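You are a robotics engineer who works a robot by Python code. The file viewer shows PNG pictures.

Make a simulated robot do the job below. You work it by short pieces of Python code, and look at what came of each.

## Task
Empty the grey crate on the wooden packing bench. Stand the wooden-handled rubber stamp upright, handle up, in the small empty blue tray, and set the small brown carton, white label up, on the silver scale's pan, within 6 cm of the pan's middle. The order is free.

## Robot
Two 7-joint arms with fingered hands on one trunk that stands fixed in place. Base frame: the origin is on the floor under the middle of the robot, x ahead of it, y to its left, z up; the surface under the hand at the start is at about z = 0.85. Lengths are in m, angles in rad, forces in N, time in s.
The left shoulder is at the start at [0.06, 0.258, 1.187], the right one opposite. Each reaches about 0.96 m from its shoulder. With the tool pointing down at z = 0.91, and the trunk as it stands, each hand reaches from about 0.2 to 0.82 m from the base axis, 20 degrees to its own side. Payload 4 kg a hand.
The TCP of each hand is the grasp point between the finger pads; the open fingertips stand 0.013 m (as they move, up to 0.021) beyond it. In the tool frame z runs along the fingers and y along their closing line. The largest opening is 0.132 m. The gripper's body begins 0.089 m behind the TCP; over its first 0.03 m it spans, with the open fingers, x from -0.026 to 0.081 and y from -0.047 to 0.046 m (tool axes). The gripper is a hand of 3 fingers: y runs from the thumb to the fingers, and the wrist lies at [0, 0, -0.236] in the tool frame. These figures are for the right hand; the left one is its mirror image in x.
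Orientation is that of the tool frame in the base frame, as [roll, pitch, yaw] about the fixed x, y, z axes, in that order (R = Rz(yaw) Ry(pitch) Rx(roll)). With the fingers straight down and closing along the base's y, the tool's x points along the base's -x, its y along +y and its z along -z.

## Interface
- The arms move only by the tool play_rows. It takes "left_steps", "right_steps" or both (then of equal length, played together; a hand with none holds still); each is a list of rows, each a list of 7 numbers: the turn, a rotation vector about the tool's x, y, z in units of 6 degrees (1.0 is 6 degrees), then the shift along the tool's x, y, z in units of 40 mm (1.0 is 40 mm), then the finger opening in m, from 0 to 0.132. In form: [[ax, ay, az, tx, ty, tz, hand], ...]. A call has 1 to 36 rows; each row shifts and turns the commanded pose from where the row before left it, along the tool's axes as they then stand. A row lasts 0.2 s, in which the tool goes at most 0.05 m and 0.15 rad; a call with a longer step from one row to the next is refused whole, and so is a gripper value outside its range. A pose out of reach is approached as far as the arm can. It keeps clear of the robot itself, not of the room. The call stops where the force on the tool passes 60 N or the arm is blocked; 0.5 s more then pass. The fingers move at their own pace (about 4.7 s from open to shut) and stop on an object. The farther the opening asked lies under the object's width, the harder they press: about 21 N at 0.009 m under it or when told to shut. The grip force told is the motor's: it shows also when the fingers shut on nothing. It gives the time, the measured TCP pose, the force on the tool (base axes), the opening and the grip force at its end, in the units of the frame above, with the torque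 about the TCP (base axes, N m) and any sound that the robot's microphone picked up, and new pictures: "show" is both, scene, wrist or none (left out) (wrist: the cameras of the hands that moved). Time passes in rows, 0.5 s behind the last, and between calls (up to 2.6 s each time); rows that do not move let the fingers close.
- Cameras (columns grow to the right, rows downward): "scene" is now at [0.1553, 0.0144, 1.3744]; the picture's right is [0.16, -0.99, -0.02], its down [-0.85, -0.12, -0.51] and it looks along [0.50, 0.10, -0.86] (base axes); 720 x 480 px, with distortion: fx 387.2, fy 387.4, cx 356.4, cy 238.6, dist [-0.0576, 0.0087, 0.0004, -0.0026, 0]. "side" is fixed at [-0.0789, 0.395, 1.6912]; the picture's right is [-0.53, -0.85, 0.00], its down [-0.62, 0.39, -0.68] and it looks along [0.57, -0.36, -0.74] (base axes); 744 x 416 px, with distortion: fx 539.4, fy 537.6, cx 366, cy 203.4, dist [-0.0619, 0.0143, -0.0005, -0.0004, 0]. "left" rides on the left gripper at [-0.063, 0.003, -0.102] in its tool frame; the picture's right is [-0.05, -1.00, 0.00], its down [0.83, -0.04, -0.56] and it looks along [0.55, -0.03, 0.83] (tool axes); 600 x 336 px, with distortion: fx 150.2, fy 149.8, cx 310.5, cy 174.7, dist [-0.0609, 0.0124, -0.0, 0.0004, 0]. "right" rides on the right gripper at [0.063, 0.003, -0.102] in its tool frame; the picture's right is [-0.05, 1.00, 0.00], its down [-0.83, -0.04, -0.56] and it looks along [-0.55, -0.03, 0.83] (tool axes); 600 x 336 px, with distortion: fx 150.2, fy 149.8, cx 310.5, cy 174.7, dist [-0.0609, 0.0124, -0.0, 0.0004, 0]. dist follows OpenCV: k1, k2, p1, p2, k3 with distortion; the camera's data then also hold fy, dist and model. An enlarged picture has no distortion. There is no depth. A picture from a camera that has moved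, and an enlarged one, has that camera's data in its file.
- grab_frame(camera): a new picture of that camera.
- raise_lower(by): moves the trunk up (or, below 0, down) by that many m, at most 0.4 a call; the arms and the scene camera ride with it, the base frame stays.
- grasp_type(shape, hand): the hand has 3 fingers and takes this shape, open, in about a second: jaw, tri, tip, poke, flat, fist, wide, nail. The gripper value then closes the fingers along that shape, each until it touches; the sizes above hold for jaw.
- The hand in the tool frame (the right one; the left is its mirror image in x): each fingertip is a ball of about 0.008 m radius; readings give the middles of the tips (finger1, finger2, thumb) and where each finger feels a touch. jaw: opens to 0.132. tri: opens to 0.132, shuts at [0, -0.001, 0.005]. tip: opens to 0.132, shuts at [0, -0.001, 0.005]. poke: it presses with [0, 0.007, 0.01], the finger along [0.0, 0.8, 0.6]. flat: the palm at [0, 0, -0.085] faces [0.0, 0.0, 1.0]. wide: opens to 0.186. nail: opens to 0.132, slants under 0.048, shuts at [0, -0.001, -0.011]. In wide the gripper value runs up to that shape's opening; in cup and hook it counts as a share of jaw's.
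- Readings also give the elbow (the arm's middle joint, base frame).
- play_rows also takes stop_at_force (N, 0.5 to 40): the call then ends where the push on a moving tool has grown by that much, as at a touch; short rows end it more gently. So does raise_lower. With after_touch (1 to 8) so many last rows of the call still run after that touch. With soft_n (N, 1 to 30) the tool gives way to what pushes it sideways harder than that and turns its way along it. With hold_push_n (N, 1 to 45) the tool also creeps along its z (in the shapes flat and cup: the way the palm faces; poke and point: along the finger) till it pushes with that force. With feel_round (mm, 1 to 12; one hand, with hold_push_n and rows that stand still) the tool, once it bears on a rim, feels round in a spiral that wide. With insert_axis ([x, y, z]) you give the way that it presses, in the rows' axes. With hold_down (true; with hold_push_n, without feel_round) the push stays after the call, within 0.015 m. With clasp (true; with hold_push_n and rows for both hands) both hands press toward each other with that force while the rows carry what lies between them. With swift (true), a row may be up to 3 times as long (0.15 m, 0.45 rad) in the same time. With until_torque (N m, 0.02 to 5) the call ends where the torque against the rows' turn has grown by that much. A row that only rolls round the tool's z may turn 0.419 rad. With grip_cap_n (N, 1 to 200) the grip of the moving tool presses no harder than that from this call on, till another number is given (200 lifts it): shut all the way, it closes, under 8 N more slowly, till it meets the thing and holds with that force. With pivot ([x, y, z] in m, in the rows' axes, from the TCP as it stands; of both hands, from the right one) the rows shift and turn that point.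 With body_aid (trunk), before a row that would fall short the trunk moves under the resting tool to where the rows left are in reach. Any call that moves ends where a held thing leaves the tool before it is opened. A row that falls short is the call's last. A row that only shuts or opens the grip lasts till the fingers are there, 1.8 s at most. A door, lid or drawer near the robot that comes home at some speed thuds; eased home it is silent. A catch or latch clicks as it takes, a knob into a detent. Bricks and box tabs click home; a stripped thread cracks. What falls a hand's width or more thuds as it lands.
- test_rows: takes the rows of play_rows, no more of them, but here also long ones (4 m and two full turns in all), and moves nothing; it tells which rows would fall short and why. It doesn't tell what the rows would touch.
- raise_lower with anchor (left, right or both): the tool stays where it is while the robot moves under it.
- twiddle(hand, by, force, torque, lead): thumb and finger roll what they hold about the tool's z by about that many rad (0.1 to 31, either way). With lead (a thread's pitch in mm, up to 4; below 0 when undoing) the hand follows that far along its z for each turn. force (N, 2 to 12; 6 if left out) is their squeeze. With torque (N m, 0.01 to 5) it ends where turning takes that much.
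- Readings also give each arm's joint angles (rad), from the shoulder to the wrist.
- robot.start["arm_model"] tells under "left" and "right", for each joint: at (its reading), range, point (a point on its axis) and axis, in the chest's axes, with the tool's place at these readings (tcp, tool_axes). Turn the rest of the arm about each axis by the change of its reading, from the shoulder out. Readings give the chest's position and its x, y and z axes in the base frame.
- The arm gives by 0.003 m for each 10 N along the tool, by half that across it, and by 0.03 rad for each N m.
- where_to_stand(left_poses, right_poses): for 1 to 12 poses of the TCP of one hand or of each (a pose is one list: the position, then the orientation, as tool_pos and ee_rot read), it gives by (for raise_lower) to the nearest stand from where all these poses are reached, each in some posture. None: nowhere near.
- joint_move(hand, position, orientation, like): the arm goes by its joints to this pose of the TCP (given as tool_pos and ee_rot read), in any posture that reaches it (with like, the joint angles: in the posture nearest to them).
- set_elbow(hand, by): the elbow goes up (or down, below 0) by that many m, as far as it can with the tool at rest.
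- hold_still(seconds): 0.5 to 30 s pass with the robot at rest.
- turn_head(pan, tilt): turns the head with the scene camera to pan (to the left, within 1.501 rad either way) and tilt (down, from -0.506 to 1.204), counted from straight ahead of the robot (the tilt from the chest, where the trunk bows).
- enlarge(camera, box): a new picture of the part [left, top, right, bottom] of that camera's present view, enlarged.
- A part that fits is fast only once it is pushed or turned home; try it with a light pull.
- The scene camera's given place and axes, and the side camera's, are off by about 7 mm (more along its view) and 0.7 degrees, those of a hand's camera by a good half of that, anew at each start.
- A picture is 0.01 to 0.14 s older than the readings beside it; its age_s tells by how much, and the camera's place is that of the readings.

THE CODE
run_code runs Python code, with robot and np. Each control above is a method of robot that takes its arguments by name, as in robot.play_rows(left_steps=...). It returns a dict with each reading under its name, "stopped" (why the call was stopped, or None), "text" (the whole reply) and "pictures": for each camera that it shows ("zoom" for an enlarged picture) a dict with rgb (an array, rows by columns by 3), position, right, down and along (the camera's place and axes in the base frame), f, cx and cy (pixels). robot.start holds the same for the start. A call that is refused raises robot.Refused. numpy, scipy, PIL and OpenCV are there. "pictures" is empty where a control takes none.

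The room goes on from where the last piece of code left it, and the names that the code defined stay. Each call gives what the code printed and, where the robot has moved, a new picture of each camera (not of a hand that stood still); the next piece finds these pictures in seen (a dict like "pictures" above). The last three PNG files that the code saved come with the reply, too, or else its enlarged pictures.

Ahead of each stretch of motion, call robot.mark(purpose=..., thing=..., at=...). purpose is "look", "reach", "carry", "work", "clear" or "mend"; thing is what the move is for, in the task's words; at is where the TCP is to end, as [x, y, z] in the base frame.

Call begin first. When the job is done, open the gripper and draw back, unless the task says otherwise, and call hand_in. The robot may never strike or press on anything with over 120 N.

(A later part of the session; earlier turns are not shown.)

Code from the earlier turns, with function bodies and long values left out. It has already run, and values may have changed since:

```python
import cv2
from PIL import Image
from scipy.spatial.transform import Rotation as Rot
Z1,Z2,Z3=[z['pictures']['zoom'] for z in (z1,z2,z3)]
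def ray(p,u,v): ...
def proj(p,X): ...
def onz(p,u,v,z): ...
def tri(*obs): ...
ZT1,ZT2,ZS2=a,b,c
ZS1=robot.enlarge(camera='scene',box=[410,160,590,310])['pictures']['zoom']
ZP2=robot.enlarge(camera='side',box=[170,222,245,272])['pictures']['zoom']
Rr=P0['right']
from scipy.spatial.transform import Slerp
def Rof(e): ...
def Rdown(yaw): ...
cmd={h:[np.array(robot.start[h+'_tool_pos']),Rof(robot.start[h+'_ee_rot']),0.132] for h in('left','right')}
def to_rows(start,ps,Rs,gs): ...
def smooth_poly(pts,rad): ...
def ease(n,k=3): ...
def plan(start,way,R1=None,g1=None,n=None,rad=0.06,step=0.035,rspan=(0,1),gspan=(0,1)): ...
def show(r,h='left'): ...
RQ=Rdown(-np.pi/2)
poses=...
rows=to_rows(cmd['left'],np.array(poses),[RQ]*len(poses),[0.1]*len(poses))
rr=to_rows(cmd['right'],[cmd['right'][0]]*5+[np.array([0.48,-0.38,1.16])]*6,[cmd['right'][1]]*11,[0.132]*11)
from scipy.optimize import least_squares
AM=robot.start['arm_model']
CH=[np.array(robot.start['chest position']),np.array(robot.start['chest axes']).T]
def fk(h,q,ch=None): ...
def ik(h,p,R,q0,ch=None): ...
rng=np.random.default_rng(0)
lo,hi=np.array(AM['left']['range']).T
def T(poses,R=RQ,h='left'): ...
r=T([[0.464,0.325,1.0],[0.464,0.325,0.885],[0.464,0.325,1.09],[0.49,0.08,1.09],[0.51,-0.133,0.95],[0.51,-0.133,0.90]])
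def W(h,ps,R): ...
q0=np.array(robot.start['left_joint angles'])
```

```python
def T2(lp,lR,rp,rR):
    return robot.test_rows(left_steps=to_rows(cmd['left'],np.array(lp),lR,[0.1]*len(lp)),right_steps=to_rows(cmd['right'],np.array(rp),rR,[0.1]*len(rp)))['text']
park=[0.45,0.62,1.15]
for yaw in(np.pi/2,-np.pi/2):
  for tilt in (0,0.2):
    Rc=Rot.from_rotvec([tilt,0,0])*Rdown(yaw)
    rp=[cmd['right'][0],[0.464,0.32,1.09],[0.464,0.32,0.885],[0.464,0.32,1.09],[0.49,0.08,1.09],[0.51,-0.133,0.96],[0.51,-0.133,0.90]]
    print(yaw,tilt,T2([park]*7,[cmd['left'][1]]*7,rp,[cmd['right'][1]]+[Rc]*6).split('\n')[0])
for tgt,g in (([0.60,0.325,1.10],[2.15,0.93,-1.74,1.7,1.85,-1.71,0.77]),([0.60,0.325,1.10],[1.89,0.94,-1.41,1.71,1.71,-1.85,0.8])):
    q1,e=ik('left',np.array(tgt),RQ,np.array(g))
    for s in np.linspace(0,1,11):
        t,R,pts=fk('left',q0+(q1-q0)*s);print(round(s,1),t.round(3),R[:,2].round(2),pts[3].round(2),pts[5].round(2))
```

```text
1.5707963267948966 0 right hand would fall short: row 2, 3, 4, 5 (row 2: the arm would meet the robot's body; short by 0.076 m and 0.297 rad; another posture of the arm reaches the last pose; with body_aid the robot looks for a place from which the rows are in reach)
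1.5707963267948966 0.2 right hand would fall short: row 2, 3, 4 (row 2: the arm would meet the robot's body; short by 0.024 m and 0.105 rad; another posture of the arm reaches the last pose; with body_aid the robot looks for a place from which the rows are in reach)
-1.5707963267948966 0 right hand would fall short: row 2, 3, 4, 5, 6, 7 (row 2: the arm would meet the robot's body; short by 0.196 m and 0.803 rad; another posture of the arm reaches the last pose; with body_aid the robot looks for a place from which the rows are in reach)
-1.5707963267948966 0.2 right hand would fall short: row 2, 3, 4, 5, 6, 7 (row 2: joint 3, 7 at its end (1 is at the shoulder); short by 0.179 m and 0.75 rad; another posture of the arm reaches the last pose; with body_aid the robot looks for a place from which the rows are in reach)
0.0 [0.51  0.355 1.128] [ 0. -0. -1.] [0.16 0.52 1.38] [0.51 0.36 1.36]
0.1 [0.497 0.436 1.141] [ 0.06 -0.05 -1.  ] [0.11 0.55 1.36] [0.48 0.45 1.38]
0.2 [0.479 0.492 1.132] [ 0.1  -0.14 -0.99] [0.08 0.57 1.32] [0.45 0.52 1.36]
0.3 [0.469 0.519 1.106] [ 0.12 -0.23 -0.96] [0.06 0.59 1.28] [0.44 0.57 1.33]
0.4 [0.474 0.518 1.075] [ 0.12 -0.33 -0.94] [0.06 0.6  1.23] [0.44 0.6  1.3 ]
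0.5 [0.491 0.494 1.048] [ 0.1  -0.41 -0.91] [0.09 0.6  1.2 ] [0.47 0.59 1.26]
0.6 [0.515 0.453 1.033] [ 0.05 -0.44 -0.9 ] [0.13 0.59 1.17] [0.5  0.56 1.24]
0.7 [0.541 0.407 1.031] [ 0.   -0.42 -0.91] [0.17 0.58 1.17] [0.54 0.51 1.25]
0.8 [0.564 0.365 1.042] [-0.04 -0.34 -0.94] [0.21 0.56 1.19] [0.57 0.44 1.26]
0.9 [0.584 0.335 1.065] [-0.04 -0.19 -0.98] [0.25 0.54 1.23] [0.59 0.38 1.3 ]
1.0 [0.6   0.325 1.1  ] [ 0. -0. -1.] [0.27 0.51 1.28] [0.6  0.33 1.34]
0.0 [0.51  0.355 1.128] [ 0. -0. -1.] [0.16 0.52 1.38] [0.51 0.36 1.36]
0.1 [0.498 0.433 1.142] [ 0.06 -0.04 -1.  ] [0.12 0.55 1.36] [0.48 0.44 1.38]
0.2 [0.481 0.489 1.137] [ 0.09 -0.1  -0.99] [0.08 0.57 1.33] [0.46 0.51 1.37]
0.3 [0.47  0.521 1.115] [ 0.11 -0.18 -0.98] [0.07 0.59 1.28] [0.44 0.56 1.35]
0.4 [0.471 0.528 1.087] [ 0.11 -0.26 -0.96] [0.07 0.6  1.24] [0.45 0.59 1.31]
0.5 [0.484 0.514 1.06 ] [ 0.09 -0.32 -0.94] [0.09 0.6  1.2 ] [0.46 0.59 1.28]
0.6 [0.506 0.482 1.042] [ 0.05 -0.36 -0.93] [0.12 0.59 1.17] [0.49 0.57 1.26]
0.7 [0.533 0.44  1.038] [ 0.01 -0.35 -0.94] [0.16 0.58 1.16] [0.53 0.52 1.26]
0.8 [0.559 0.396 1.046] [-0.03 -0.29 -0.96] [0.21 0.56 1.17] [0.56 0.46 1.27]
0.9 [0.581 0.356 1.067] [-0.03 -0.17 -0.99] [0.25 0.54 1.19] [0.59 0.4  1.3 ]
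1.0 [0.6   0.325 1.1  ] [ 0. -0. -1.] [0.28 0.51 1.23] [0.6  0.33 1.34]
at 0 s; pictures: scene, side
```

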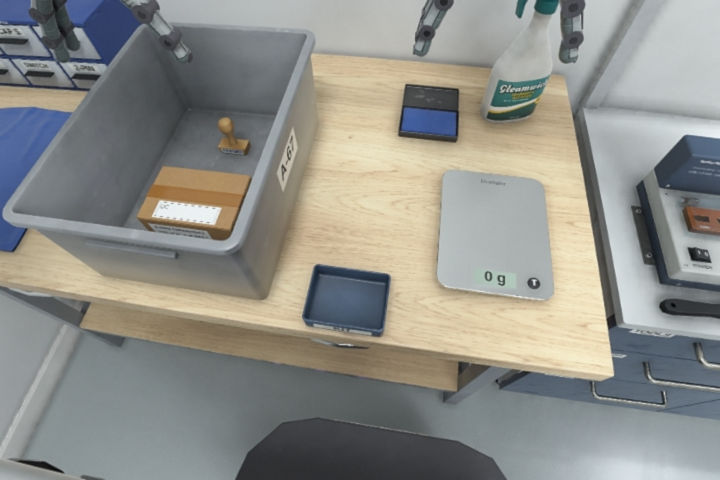

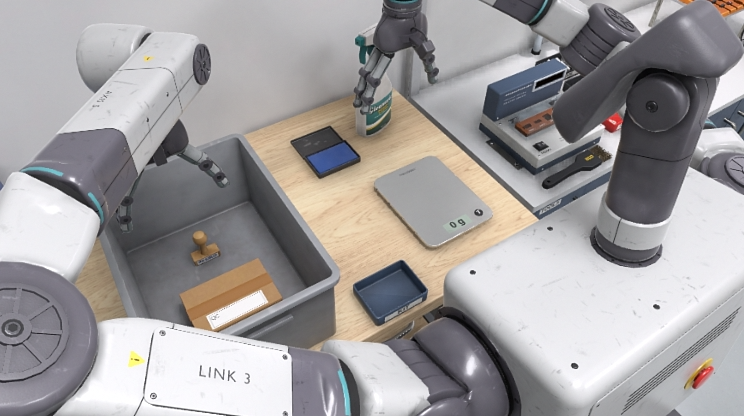

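```python
Rc=Rdown(np.pi/2)
rp=[cmd['right'][0],[0.464,-0.325,1.10],[0.49,-0.08,1.09],[0.51,0.133,1.0],[0.51,0.133,0.90],[0.51,0.133,1.05]]
print('mirror',T2([park]*6,[cmd['left'][1]]*6,rp,[cmd['right'][1]]+[Rc]*5).split('\n')[0])
def jpath(qa,qb,op=0.132):
    for s in np.linspace(0,1,11):
        t,R,pts=fk('left',qa+(qb-qa)*s)
        tips=t+np.array([[0,op/2+.009,0.005],[0,-op/2-.009,0.005]])@R.T
        print(round(s,1),t.round(3),R[:,2].round(2),'low',round(tips[:,2].min()-0.008,3),'elb',pts[3].round(2),'wr',pts[5].round(2))
for j1 in (-0.9,-0.4):
    qa,e=ik('left',np.array([0.37,0.09,1.12]),RQ,np.array([j1,2.45,1.3,2.3,1.9,-1.5,1.6]));print(qa,e)
    qb,e=ik('left',np.array([0.464,0.325,1.12]),RQ,np.array([1.92,1.25,-1.35,2.2,1.87,-1.86,1.]));print(qb,e)
    jpath(qa,qb)
qb,e=ik('left',np.array([0.60,0.325,1.17]),RQ,np.array([2.0,0.94,-1.41,1.71,1.71,-1.85,0.8]));print(qb,e);jpath(q0,qb)
```

```text
mirror every row is in reach
[-0.778   2.406   1.5356  2.325   2.1896 -1.5391  1.5705] 1.531067330503407e-06
[ 1.95    1.2323 -1.329   2.1699  1.9056 -1.8984  1.0028] 3.6960275248661355e-07
0.0 [0.37 0.09 1.12] [ 0. -0. -1.] low 1.107 elb [0.28 0.46 1.35] wr [0.37 0.09 1.36]
0.1 [0.412 0.177 1.141] [ 0.08  0.1  -0.99] low 1.12 elb [0.22 0.49 1.38] wr [0.39 0.15 1.38]
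0.2 [0.429 0.263 1.165] [ 0.12  0.14 -0.98] low 1.14 elb [0.16 0.52 1.38] wr [0.4  0.23 1.4 ]
0.3 [0.427 0.337 1.178] [ 0.13  0.13 -0.98] low 1.153 elb [0.1  0.55 1.36] wr [0.4  0.31 1.41]
0.4 [0.417 0.391 1.176] [ 0.13  0.06 -0.99] low 1.152 elb [0.07 0.57 1.32] wr [0.39 0.38 1.41]
0.5 [0.411 0.42  1.16 ] [ 0.12 -0.03 -0.99] low 1.141 elb [0.05 0.59 1.28] wr [0.38 0.43 1.39]
0.6 [0.413 0.424 1.139] [ 0.11 -0.12 -0.99] low 1.124 elb [0.06 0.6  1.24] wr [0.39 0.45 1.37]
0.7 [0.424 0.407 1.122] [ 0.08 -0.18 -0.98] low 1.108 elb [0.08 0.6  1.21] wr [0.41 0.45 1.35]
0.8 [0.438 0.378 1.112] [ 0.04 -0.19 -0.98] low 1.098 elb [0.12 0.59 1.19] wr [0.43 0.42 1.34]
0.9 [0.453 0.347 1.112] [ 0.01 -0.13 -0.99] low 1.098 elb [0.16 0.58 1.2 ] wr [0.45 0.38 1.35]
1.0 [0.464 0.325 1.12 ] [ 0. -0. -1.] low 1.107 elb [0.2  0.57 1.23] wr [0.46 0.33 1.36]
[-0.5942  2.4393  1.368   2.317   2.2677 -1.4309  1.4975] 1.4148382897137054e-06
[ 1.95    1.2323 -1.329   2.1699  1.9056 -1.8984  1.0028] 3.6960275248661355e-07
0.0 [0.37 0.09 1.12] [ 0. -0. -1.] low 1.107 elb [0.25 0.45 1.39] wr [0.37 0.09 1.36]
0.1 [0.413 0.178 1.147] [ 0.09  0.07 -0.99] low 1.127 elb [0.19 0.49 1.4 ] wr [0.39 0.16 1.38]
0.2 [0.429 0.264 1.173] [ 0.14  0.09 -0.99] low 1.148 elb [0.13 0.52 1.39] wr [0.4  0.24 1.41]
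0.3 [0.426 0.337 1.186] [ 0.16  0.06 -0.99] low 1.16 elb [0.08 0.55 1.37] wr [0.39 0.32 1.42]
0.4 [0.417 0.388 1.181] [ 0.16 -0.   -0.99] low 1.158 elb [0.05 0.57 1.33] wr [0.38 0.39 1.41]
0.5 [0.412 0.415 1.164] [ 0.15 -0.09 -0.98] low 1.145 elb [0.04 0.59 1.28] wr [0.38 0.44 1.4 ]
0.6 [0.415 0.418 1.143] [ 0.13 -0.16 -0.98] low 1.128 elb [0.05 0.6  1.24] wr [0.38 0.46 1.37]
0.7 [0.426 0.402 1.125] [ 0.09 -0.21 -0.97] low 1.112 elb [0.08 0.6  1.21] wr [0.4  0.45 1.35]
0.8 [0.439 0.375 1.115] [ 0.05 -0.21 -0.98] low 1.101 elb [0.12 0.59 1.19] wr [0.43 0.42 1.35]
0.9 [0.453 0.346 1.113] [ 0.01 -0.14 -0.99] low 1.1 elb [0.16 0.58 1.2 ] wr [0.45 0.38 1.35]
1.0 [0.464 0.325 1.12 ] [ 0. -0. -1.] low 1.107 elb [0.2  0.57 1.23] wr [0.46 0.33 1.36]
[ 2.0169  0.8773 -1.4084  1.6038  1.7865 -1.9495  0.7836] 1.1363002347879988e-06
0.0 [0.51  0.355 1.128] [ 0. -0. -1.] low 1.115 elb [0.16 0.52 1.38] wr [0.51 0.36 1.36]
0.1 [0.498 0.435 1.149] [ 0.06 -0.05 -1.  ] low 1.132 elb [0.11 0.55 1.36] wr [0.48 0.45 1.38]
0.2 [0.48  0.493 1.147] [ 0.1  -0.12 -0.99] low 1.125 elb [0.08 0.57 1.32] wr [0.46 0.52 1.38]
0.3 [0.469 0.525 1.129] [ 0.12 -0.21 -0.97] low 1.101 elb [0.06 0.59 1.28] wr [0.44 0.58 1.36]
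0.4 [0.471 0.532 1.103] [ 0.12 -0.3  -0.94] low 1.07 elb [0.07 0.6  1.23] wr [0.44 0.6  1.33]
0.5 [0.487 0.515 1.081] [ 0.1  -0.38 -0.92] low 1.045 elb [0.09 0.6  1.19] wr [0.46 0.6  1.3 ]
0.6 [0.512 0.481 1.07 ] [ 0.06 -0.41 -0.91] low 1.035 elb [0.13 0.59 1.17] wr [0.5  0.58 1.29]
0.7 [0.54  0.438 1.074] [ 0.01 -0.4  -0.92] low 1.042 elb [0.18 0.58 1.16] wr [0.54 0.53 1.29]
0.8 [0.566 0.394 1.093] [-0.03 -0.32 -0.95] low 1.067 elb [0.22 0.56 1.18] wr [0.57 0.47 1.32]
0.9 [0.586 0.354 1.125] [-0.04 -0.19 -0.98] low 1.106 elb [0.26 0.53 1.21] wr [0.59 0.4  1.36]
1.0 [0.6   0.325 1.17 ] [ 0. -0. -1.] low 1.157 elb [0.29 0.5  1.26] wr [0.6  0.33 1.41]
at 0 s; pictures: scene, side
```

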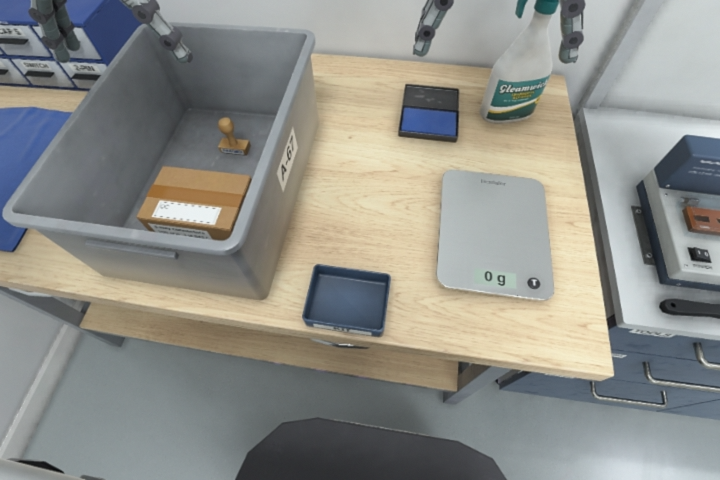

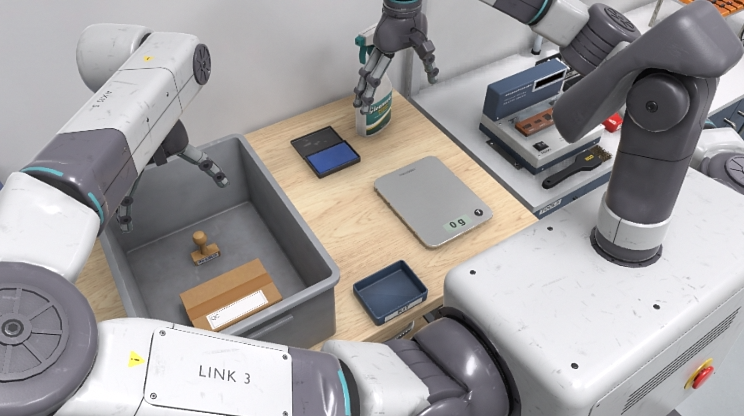

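```python
rows,end,ps=plan(cmd['left'],[[0.614,0.325,1.075],[0.614,0.325,0.96]],RQ,0.06,rad=0.08,rspan=(0,0.8),gspan=(0,0.9))
print(len(rows),robot.test_rows(left_steps=rows)['text'])
robot.mark(purpose='reach',thing='wooden-handled rubber stamp',at=[0.614,0.325,0.96])
r=robot.play_rows(left_steps=rows);cmd['left']=end;print(r['text'])
ZA=robot.enlarge(camera='left',box=[220,100,400,220])['pictures']['zoom']
ZB=robot.enlarge(camera='scene',box=[160,60,290,170])['pictures']['zoom']
ZD=robot.enlarge(camera='side',box=[140,180,260,275])['pictures']['zoom']
```

```text
17 every row is in reach
left fingertips at the last pose, as now bent (base frame): [[0.686, 0.312, 0.956], [0.686, 0.336, 0.956], [0.537, 0.324, 0.957]]
t: 4.6
left_tool_pos: [0.6119, 0.3244, 0.9607]
left_ee_rot: [-3.139, 0.005, 1.572]
left_force: [0.1, 0.6, 0.1]
left_ft_torque: [-0.05, 0.03, -0.01]
left_opening: 0.0595
left_finger_force: 0.2
left_shape: jaw
left_fingertips: [[-0.0119, 0.0374, 0.0052], [0.0128, 0.0381, 0.0055], [-0.0003, -0.0387, 0.0043]]
left_joint angles: [-0.792, 2.347, 0.787, 1.751, 1.96, -1.215, 0.714]
left_elbow: [0.2785, 0.484, 1.3193]
right_tool_pos: [0.5429, -0.0574, 1.1436]
right_ee_rot: [-3.14, -0.001, 3.141]
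right_force: [-0.9, -0.3, -0.2]
right_ft_torque: [-0.02, 0.0, 0.0]
right_opening: 0.1321
right_finger_force: 0.0
right_shape: jaw
right_fingertips: [[0.0121, 0.0733, 0.0054], [-0.012, 0.0746, 0.0047], [-0.0001, -0.0752, 0.0047]]
right_joint angles: [1.798, 0.389, -1.162, 1.379, -1.587, 2.012, 2.571]
right_elbow: [0.3854, -0.3573, 1.2266]
left joints allow a turn about the tool's z of: [3.665, -2.269]
trunk travel left (down, up): [-0.22, 0.241]
chest position: [0.0267, 0.0017, 1.1917]
chest axes: [[0.988, -0.0001, -0.1541], [0.0, 1.0, -0.0009], [0.1541, 0.0009, 0.988]]
head pan, tilt: [0.161, 0.887]
at 5 s; pictures: scene, left, side, 077_zoom.png, 078_zoom.png, 079_zoom.png
```

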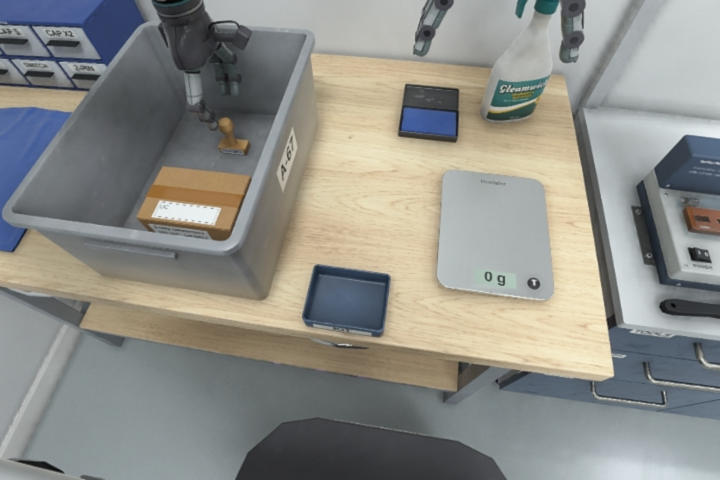

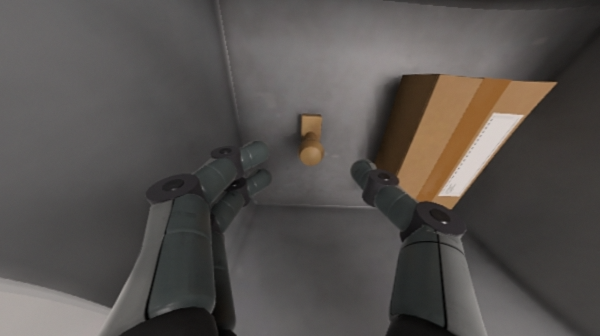

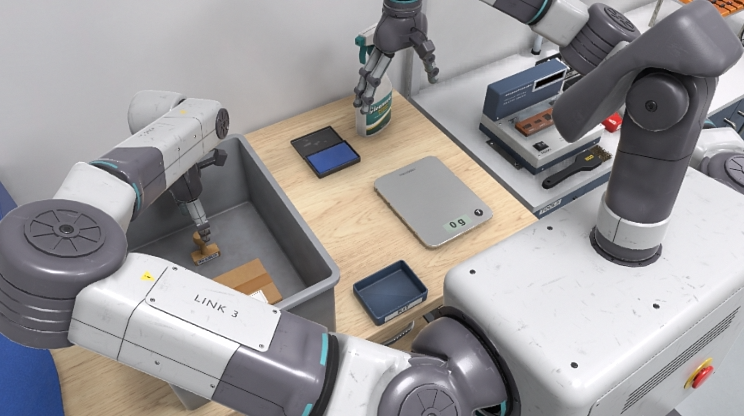

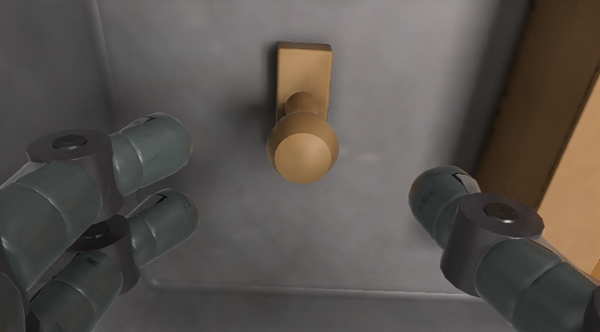

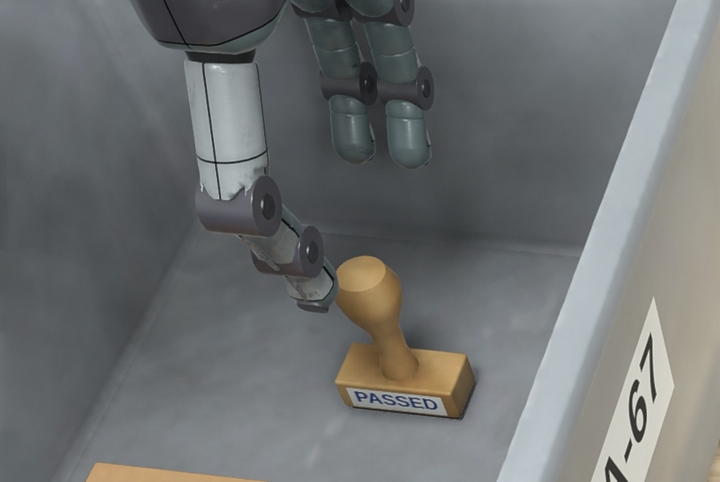

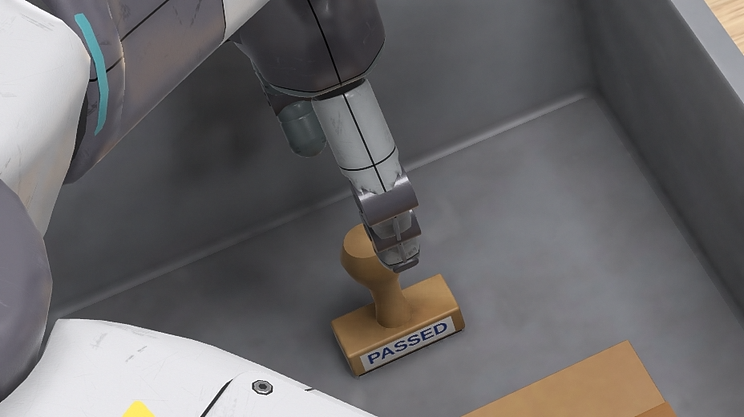

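```python
def tips(r,h='left'): return np.array(r[h+'_tool_pos'])+Rof(r[h+'_ee_rot']).apply(r[h+'_fingertips'])
tp=tips(r);print(tp)
for n,p in(('ZA',ZA),('ZB',ZB),('ZD',ZD)): print(n,proj(p,tp).round(0), 'rad px',0.008*p['f']/((tp-p['position'])@p['along']))
print('stamp top',tri((ZA,303,158),(ZB,361,274)),tri((ZA,303,158),(ZB,361,274),(ZP2,299,106)),tri((ZA,303,158),(Z3,311,67)))
for z in(0.918,0.923,0.928): print(onz(ZA,303,158,z))
print('block',onz(ZA,278,48,0.871),onz(ZA,332,51,0.871))
def overlay(p,pts,name,rad=0.008):
    im=p['rgb'].copy()
    for X in np.atleast_2d(pts):
        u=proj(p,X)[0];rr=rad*p['f']/((X-p['position'])@p['along'])
        cv2.circle(im,tuple(int(round(x)) for x in u),int(max(rr,1)),(255,0,0),1)
    Image.fromarray(im).save(name)
overlay(ZA,tp,'a.png');overlay(ZB,tp,'b.png');overlay(ZD,tp,'c.png')
L1=seen['left']
print('carton',onz(L1,440,74,0.91),onz(L1,557,82,0.91),onz(L1,402,75,0.853))
```

```text
[[0.6493 0.3125 0.9555]
 [0.65   0.3372 0.955 ]
 [0.5732 0.324  0.9565]]
ZA [[175. 152.]
 [183. 220.]
 [426. 198.]] rad px [27.4326 24.5217 25.7302]
ZB [[393. 141.]
 [334. 135.]
 [296. 273.]] rad px [20.5459 20.4438 21.8359]
ZD [[346. 128.]
 [289. 151.]
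 [384. 257.]] rad px [18.8754 19.0331 19.849 ]
stamp top (array([0.6114, 0.3266, 0.9219]), array([0.0025, 0.0025])) (array([0.6111, 0.3245, 0.9254]), array([0.0027, 0.0033, 0.0021])) (array([0.6147, 0.3271, 0.9287]), array([0.0037, 0.0037]))
[0.6109 0.3312 0.918 ]
[0.611  0.3287 0.923 ]
[0.6112 0.3263 0.928 ]
block [0.6236 0.2999 0.871 ] [0.5991 0.3    0.871 ]
carton [0.5017 0.2483 0.91  ] [0.3926 0.2486 0.91  ] [0.5057 0.2489 0.853 ]
at 5 s; pictures: a.png, b.png, c.png
```

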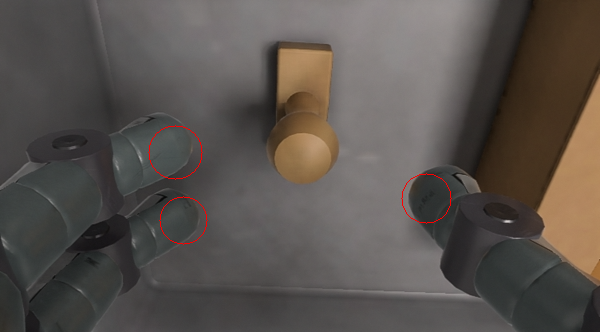

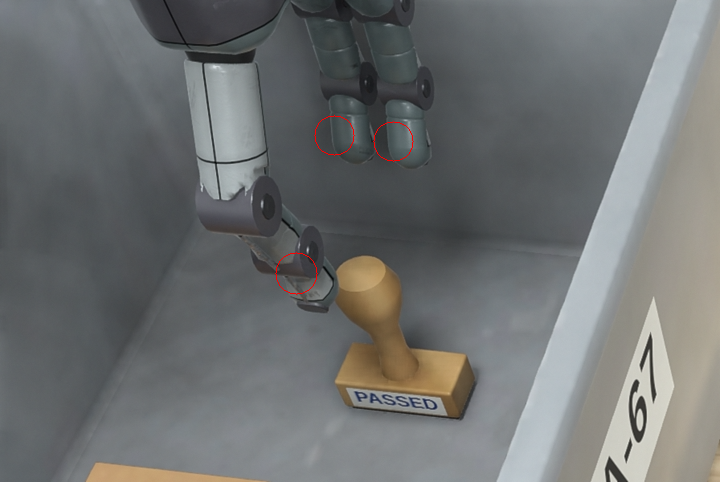

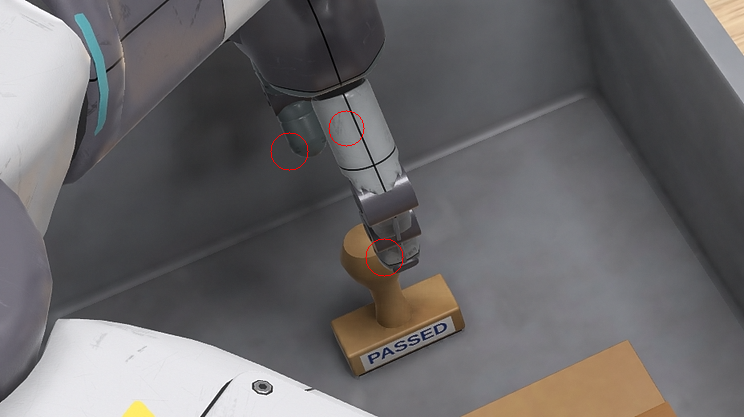

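```python
u=proj(ZD,onz(ZP2,299,106,0.924))[0];print(u)
print(tri((ZA,303-1,158+5),(ZB,361-17,274-8),(ZD,u[0]-18,u[1]+10)))
print(tri((ZA,303-1,158+5),(ZB,361-17,274-8)),tri((ZB,361-17,274-8),(ZD,u[0]-18,u[1]+10)))
print('block FR',tri((ZA,278-1,48+5),(ZB,466-17,354-8),(ZD,440-18,274+10)))
```

```text
[367.2621 239.2785]
(array([0.6121, 0.3309, 0.9244]), array([0.001 , 0.0006, 0.0015]))
(array([0.6114, 0.33  , 0.9246]), array([0., 0.])) (array([0.6145, 0.3318, 0.9224]), array([0.0006, 0.0006]))
block FR (array([0.6244, 0.3051, 0.8713]), array([0.003, 0.001, 0.002]))
at 5 s; pictures: none, as the robot has not moved
```

```python
off=cmd['left'][0]-np.array(r['left_tool_pos']);print(off)
tgt=np.array([0.612,0.3298,0.915])
rows,end,ps=plan(cmd['left'],[tgt+off],None,0.048,n=6)
robot.mark(purpose='reach',thing='wooden-handled rubber stamp',at=tgt.tolist())
r=robot.play_rows(left_steps=rows);cmd['left']=end;show(r)
ZA=robot.enlarge(camera='left',box=[235,120,385,220])['pictures']['zoom']
ZB=robot.enlarge(camera='scene',box=[180,90,280,165])['pictures']['zoom']
ZD=robot.enlarge(camera='side',box=[155,200,255,275])['pictures']['zoom']
```

```text
[ 0.0021  0.0006 -0.0007]
{'stopped': None, 't': 6.3, 'left_tool_pos': [0.6128, 0.3289, 0.9158], 'left_ee_rot': [-3.139, 0.005, 1.572], 'left_force': [0.0, 0.1, -0.4], 'left_ft_torque': [0.0, 0.0, -0.01], 'left_opening': 0.0485, 'left_finger_force': 0.0, 'left_shape': 'jaw', 'left_fingertips': [[-0.0121, 0.032, 0.0054], [0.0125, 0.0319, 0.0043], [-0.0002, -0.0329, 0.0036]], 'left_joint angles': [-0.866, 2.344, 0.766, 1.751, 1.906, -1.141, 0.724], 'left_elbow': [0.2883, 0.4874, 1.2978], "left joints allow a turn about the tool's z of": [3.665, -2.269], 'chest position': [0.0271, 0.0017, 1.1912]}
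at 6 s; pictures: scene, left, side, 082_zoom.png, 083_zoom.png, 084_zoom.png
```

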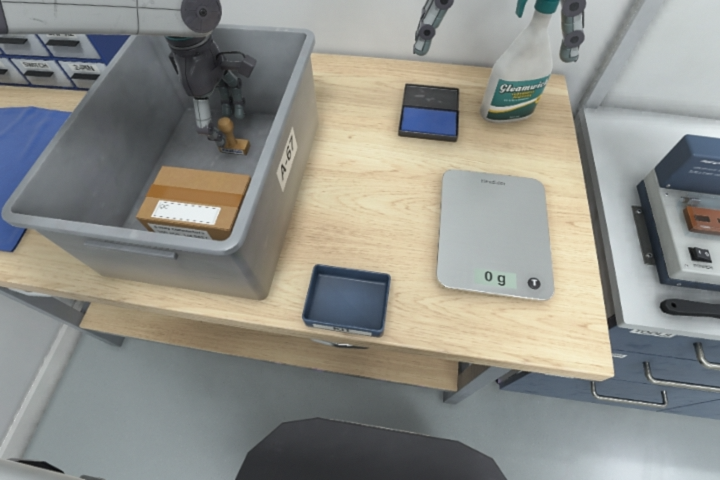

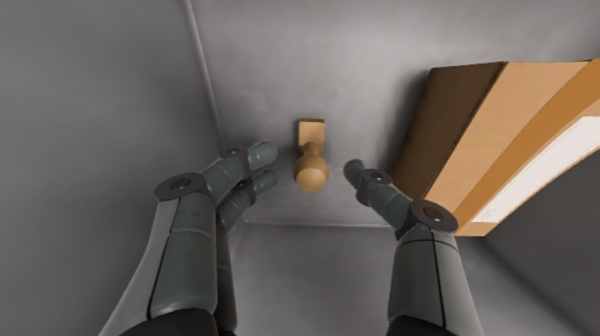

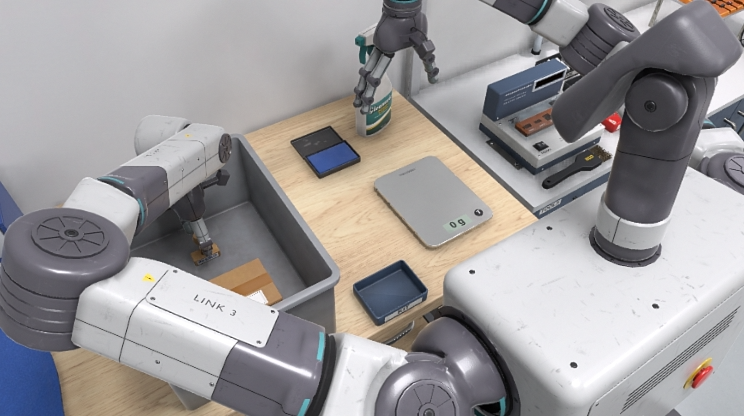

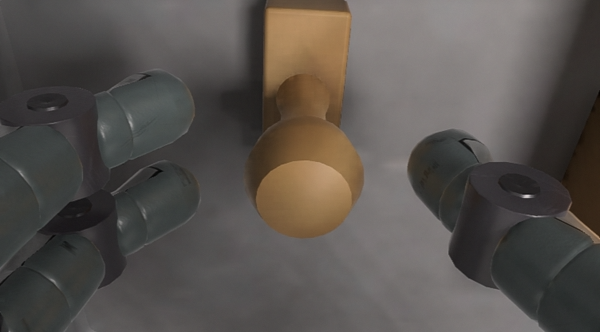

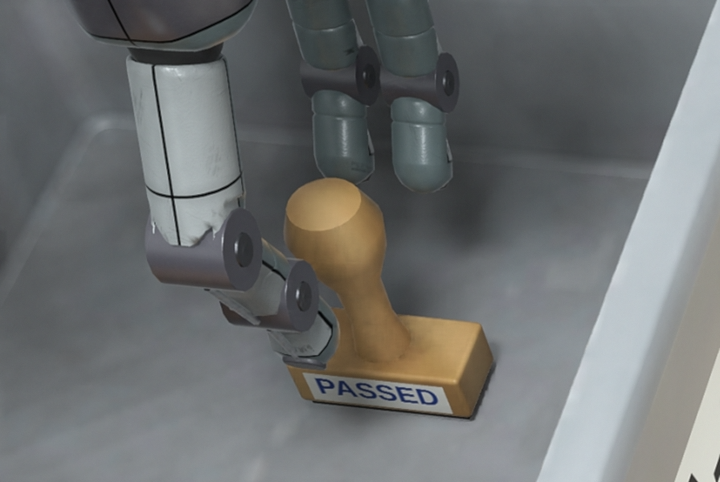

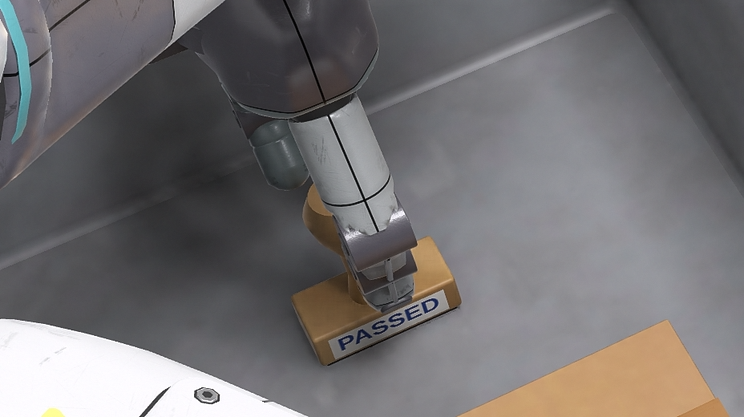

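```python
rows,end,ps=plan(cmd['left'],[cmd['left'][0]+[-0.0003,0.0025,0]],None,0.036,n=2)
rows+=[[0,0,0,0,0,0,0.0]]
robot.mark(purpose='reach',thing='wooden-handled rubber stamp',at=[0.6125,0.3314,0.9158])
r=robot.play_rows(left_steps=rows,grip_cap_n=10);end[2]=0.0;cmd['left']=end;show(r)
ZA=robot.enlarge(camera='left',box=[235,110,385,210])['pictures']['zoom']
ZB=robot.enlarge(camera='scene',box=[180,90,280,165])['pictures']['zoom']
```

```text
{'stopped': None, 't': 8.7, 'left_tool_pos': [0.6119, 0.3315, 0.9139], 'left_ee_rot': [-3.139, 0.005, 1.572], 'left_force': [0.6, 0.2, 0.4], 'left_ft_torque': [0.04, 0.01, 0.01], 'left_opening': 0.0156, 'left_finger_force': 7.6, 'left_shape': 'jaw', 'left_fingertips': [[-0.0122, 0.0172, 0.0051], [0.0117, 0.0148, 0.0053], [0.0005, -0.0144, 0.003]], 'left_touch': [[-0.0078, 0.0124, 0.0024], [0.0064, 0.0114, 0.0019], [-0.0013, -0.008, 0.0013]], 'left_joint angles': [-0.866, 2.339, 0.764, 1.752, 1.904, -1.141, 0.721], 'left_elbow': [0.2848, 0.4888, 1.2991], "left joints allow a turn about the tool's z of": [3.665, -2.269], 'chest position': [0.0271, 0.0017, 1.1912]}
at 9 s; pictures: scene, left, side, 087_zoom.png, 088_zoom.png
```

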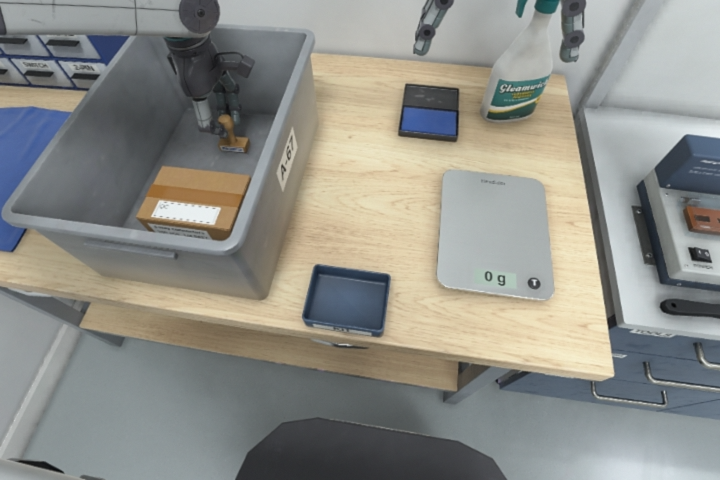

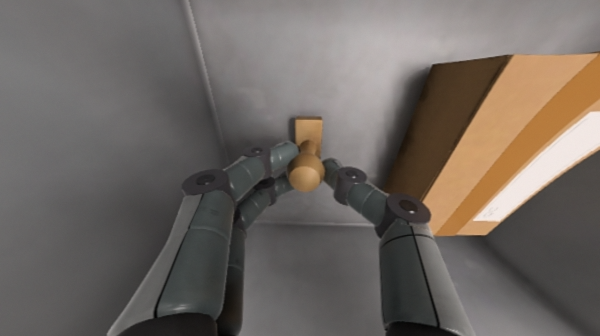

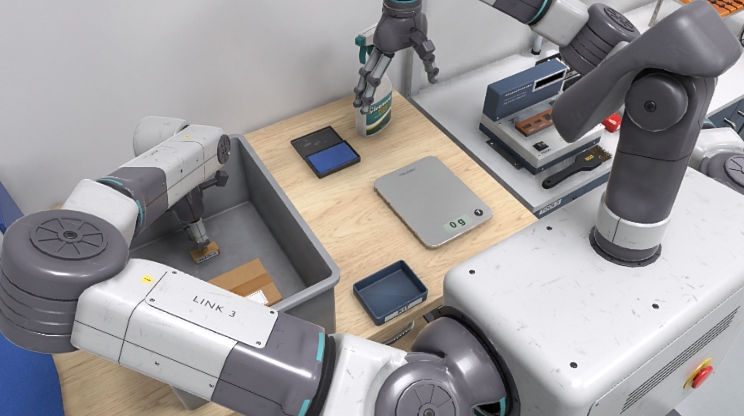

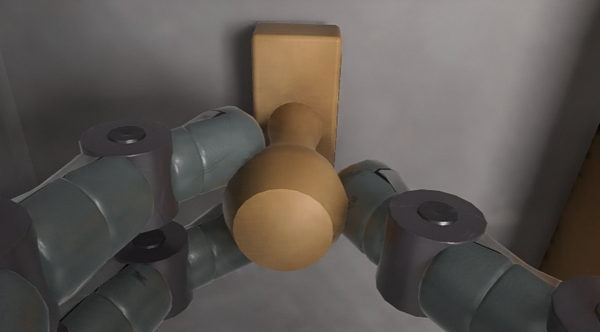

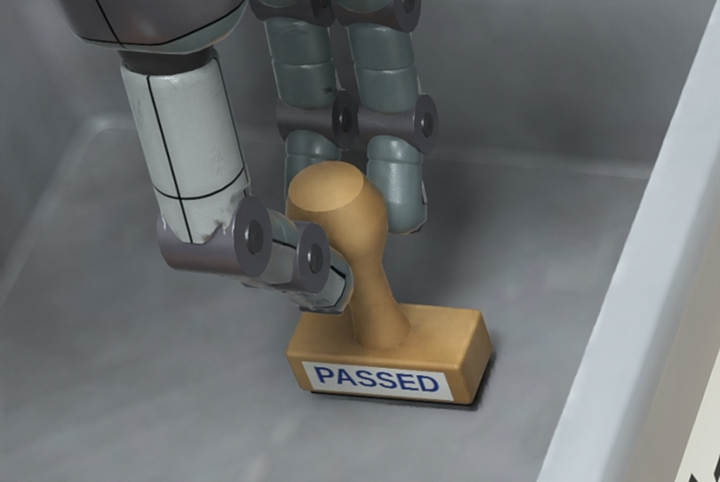

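```python
rows,end,ps=plan(cmd['left'],[[0.595,0.315,1.125],[0.354,0.075,1.125],[0.354,0.075,0.96]],rad=[0.12,0.09],step=0.033)
print(len(rows),robot.test_rows(left_steps=rows)['text']);print(ps[(ps[:,1]<0.24)&(ps[:,1]>0.11)])
robot.mark(purpose='carry',thing='wooden-handled rubber stamp',at=[0.354,0.075,0.96])
r=robot.play_rows(left_steps=rows);cmd['left']=end;show(r)
ZA=robot.enlarge(camera='left',box=[210,50,410,200])['pictures']['zoom']
ZB=robot.enlarge(camera='scene',box=[260,190,440,350])['pictures']['zoom']
ZD=robot.enlarge(camera='side',box=[320,205,460,335])['pictures']['zoom']
```

```text
23 every row is in reach
left fingertips at the last pose, as now bent (base frame): [[0.369, 0.062, 0.956], [0.367, 0.086, 0.956], [0.338, 0.074, 0.958]]
[[0.5007 0.221  1.125 ]
 [0.4783 0.1988 1.125 ]
 [0.4559 0.1765 1.125 ]
 [0.4335 0.1542 1.125 ]
 [0.4111 0.1319 1.1247]
 [0.3892 0.11   1.119 ]]
{'stopped': None, 't': 13.7, 'left_tool_pos': [0.3522, 0.0731, 0.9621], 'left_ee_rot': [-3.137, 0.003, 1.572], 'left_force': [0.2, 0.0, 0.3], 'left_ft_torque': [-0.01, 0.0, 0.01], 'left_opening': 0.0155, 'left_finger_force': 9.9, 'left_shape': 'jaw', 'left_fingertips': [[-0.012, 0.0158, 0.0048], [0.012, 0.0137, 0.0043], [-0.0007, -0.0133, 0.0031]], 'left_touch': [[-0.0087, 0.0114, 0.0023], [0.007, 0.0097, 0.0018], [-0.0011, -0.0067, 0.0013]], 'left_joint angles': [-0.826, 2.527, 1.147, 2.51, 1.827, -1.159, 1.738], 'left_elbow': [0.3078, 0.4311, 1.344], "left joints allow a turn about the tool's z of": [4.712, -1.222], 'chest position': [0.0252, 0.0005, 1.1922]}
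at 14 s; pictures: scene, left, side, 092_zoom.png, 093_zoom.png, 094_zoom.png
```

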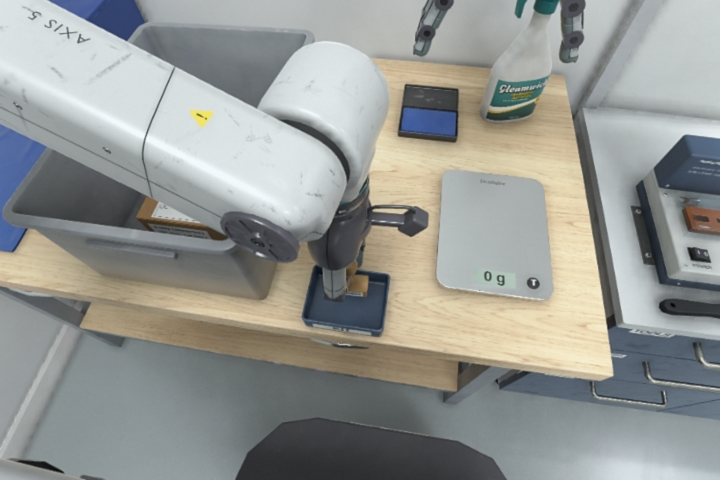

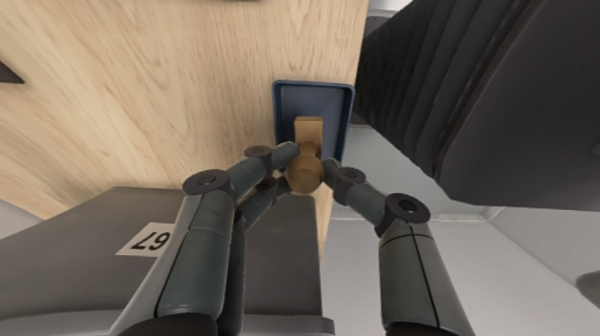

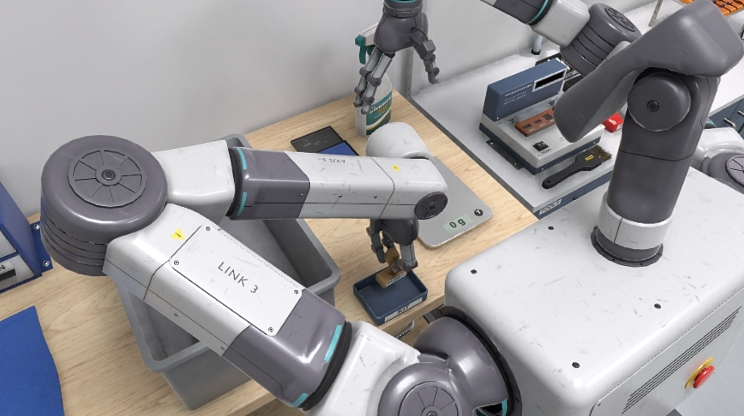

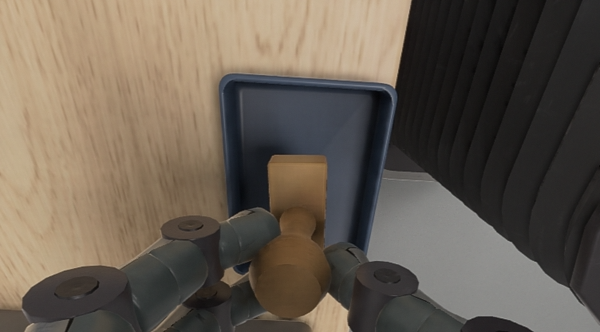

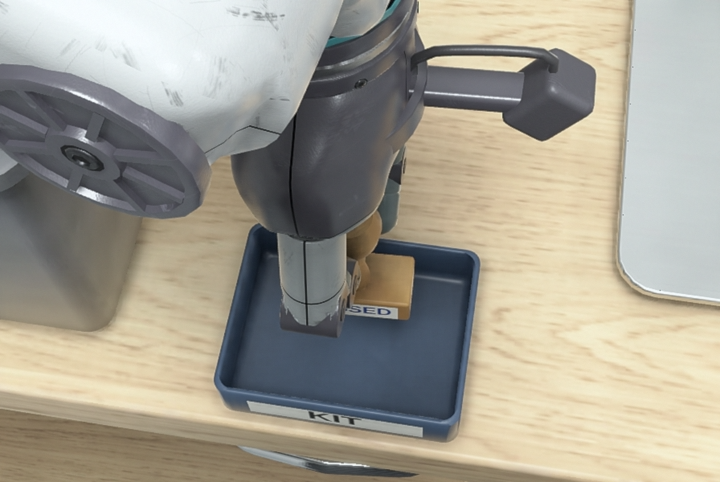

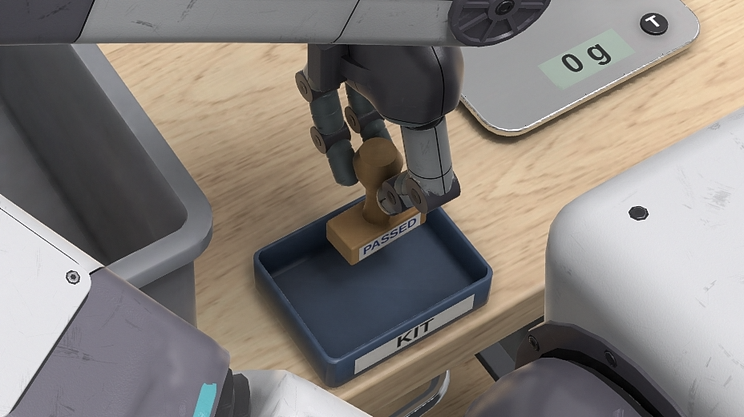

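```python
print(onz(ZA,224,78,0.879),onz(ZA,393,88,0.879))
rows,end,ps=plan(cmd['left'],[[0.354,0.076,0.905]],n=12)
print(robot.test_rows(left_steps=rows)['text'])
robot.mark(purpose='carry',thing='wooden-handled rubber stamp',at=[0.353,0.075,0.909])
r=robot.play_rows(left_steps=rows,stop_at_force=2.0);print(r['text'])
ZA=robot.enlarge(camera='left',box=[210,50,410,200])['pictures']['zoom']
ZD=robot.enlarge(camera='side',box=[335,225,445,335])['pictures']['zoom']
```

```text
[0.3936 0.015  0.879 ] [0.3083 0.0149 0.879 ]
every row is in reach
left fingertips at the last pose, as now bent (base frame): [[0.368, 0.063, 0.901], [0.366, 0.087, 0.902], [0.339, 0.075, 0.903]]
t: 17.6
left_tool_pos: [0.3509, 0.0752, 0.9061]
left_ee_rot: [-3.139, 0.003, 1.572]
left_force: [0.0, 0.2, -0.1]
left_ft_torque: [0.0, 0.02, -0.02]
left_opening: 0.0087
left_finger_force: 10.0
left_shape: jaw
left_fingertips: [[-0.0114, 0.0105, 0.0033], [0.0118, 0.0098, 0.0044], [0.0002, -0.0072, 0.002]]
left_touch: [[-0.0062, 0.0086, 0.0023], [0.0065, 0.0086, 0.0026], [0.0001, -0.0007, 0.001]]
left_joint angles: [-0.953, 2.555, 1.035, 2.508, 1.602, -1.105, 1.808]
left_elbow: [0.3295, 0.4204, 1.3111]
right_tool_pos: [0.5417, -0.0579, 1.1429]
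right_ee_rot: [-3.14, -0.001, 3.141]
right_force: [0.0, -0.3, -0.3]
right_ft_torque: [-0.02, 0.0, -0.02]
right_opening: 0.1321
right_finger_force: 0.1
right_shape: jaw
right_fingertips: [[0.0121, 0.0733, 0.0054], [-0.012, 0.0746, 0.0047], [-0.0001, -0.0752, 0.0047]]
right_joint angles: [1.792, 0.389, -1.166, 1.377, -1.588, 2.009, 2.567]
right_elbow: [0.3815, -0.3613, 1.2238]
left joints allow a turn about the tool's z of: [4.712, -1.222]
trunk travel left (down, up): [-0.22, 0.241]
chest position: [0.0239, -0.0001, 1.1943]
chest axes: [[0.9885, 0.0, -0.1512], [0.0, 1.0, -0.0002], [0.1512, 0.0002, 0.9885]]
head pan, tilt: [0.161, 0.887]
at 18 s; pictures: scene, left, side, 098_zoom.png, 099_zoom.png
```

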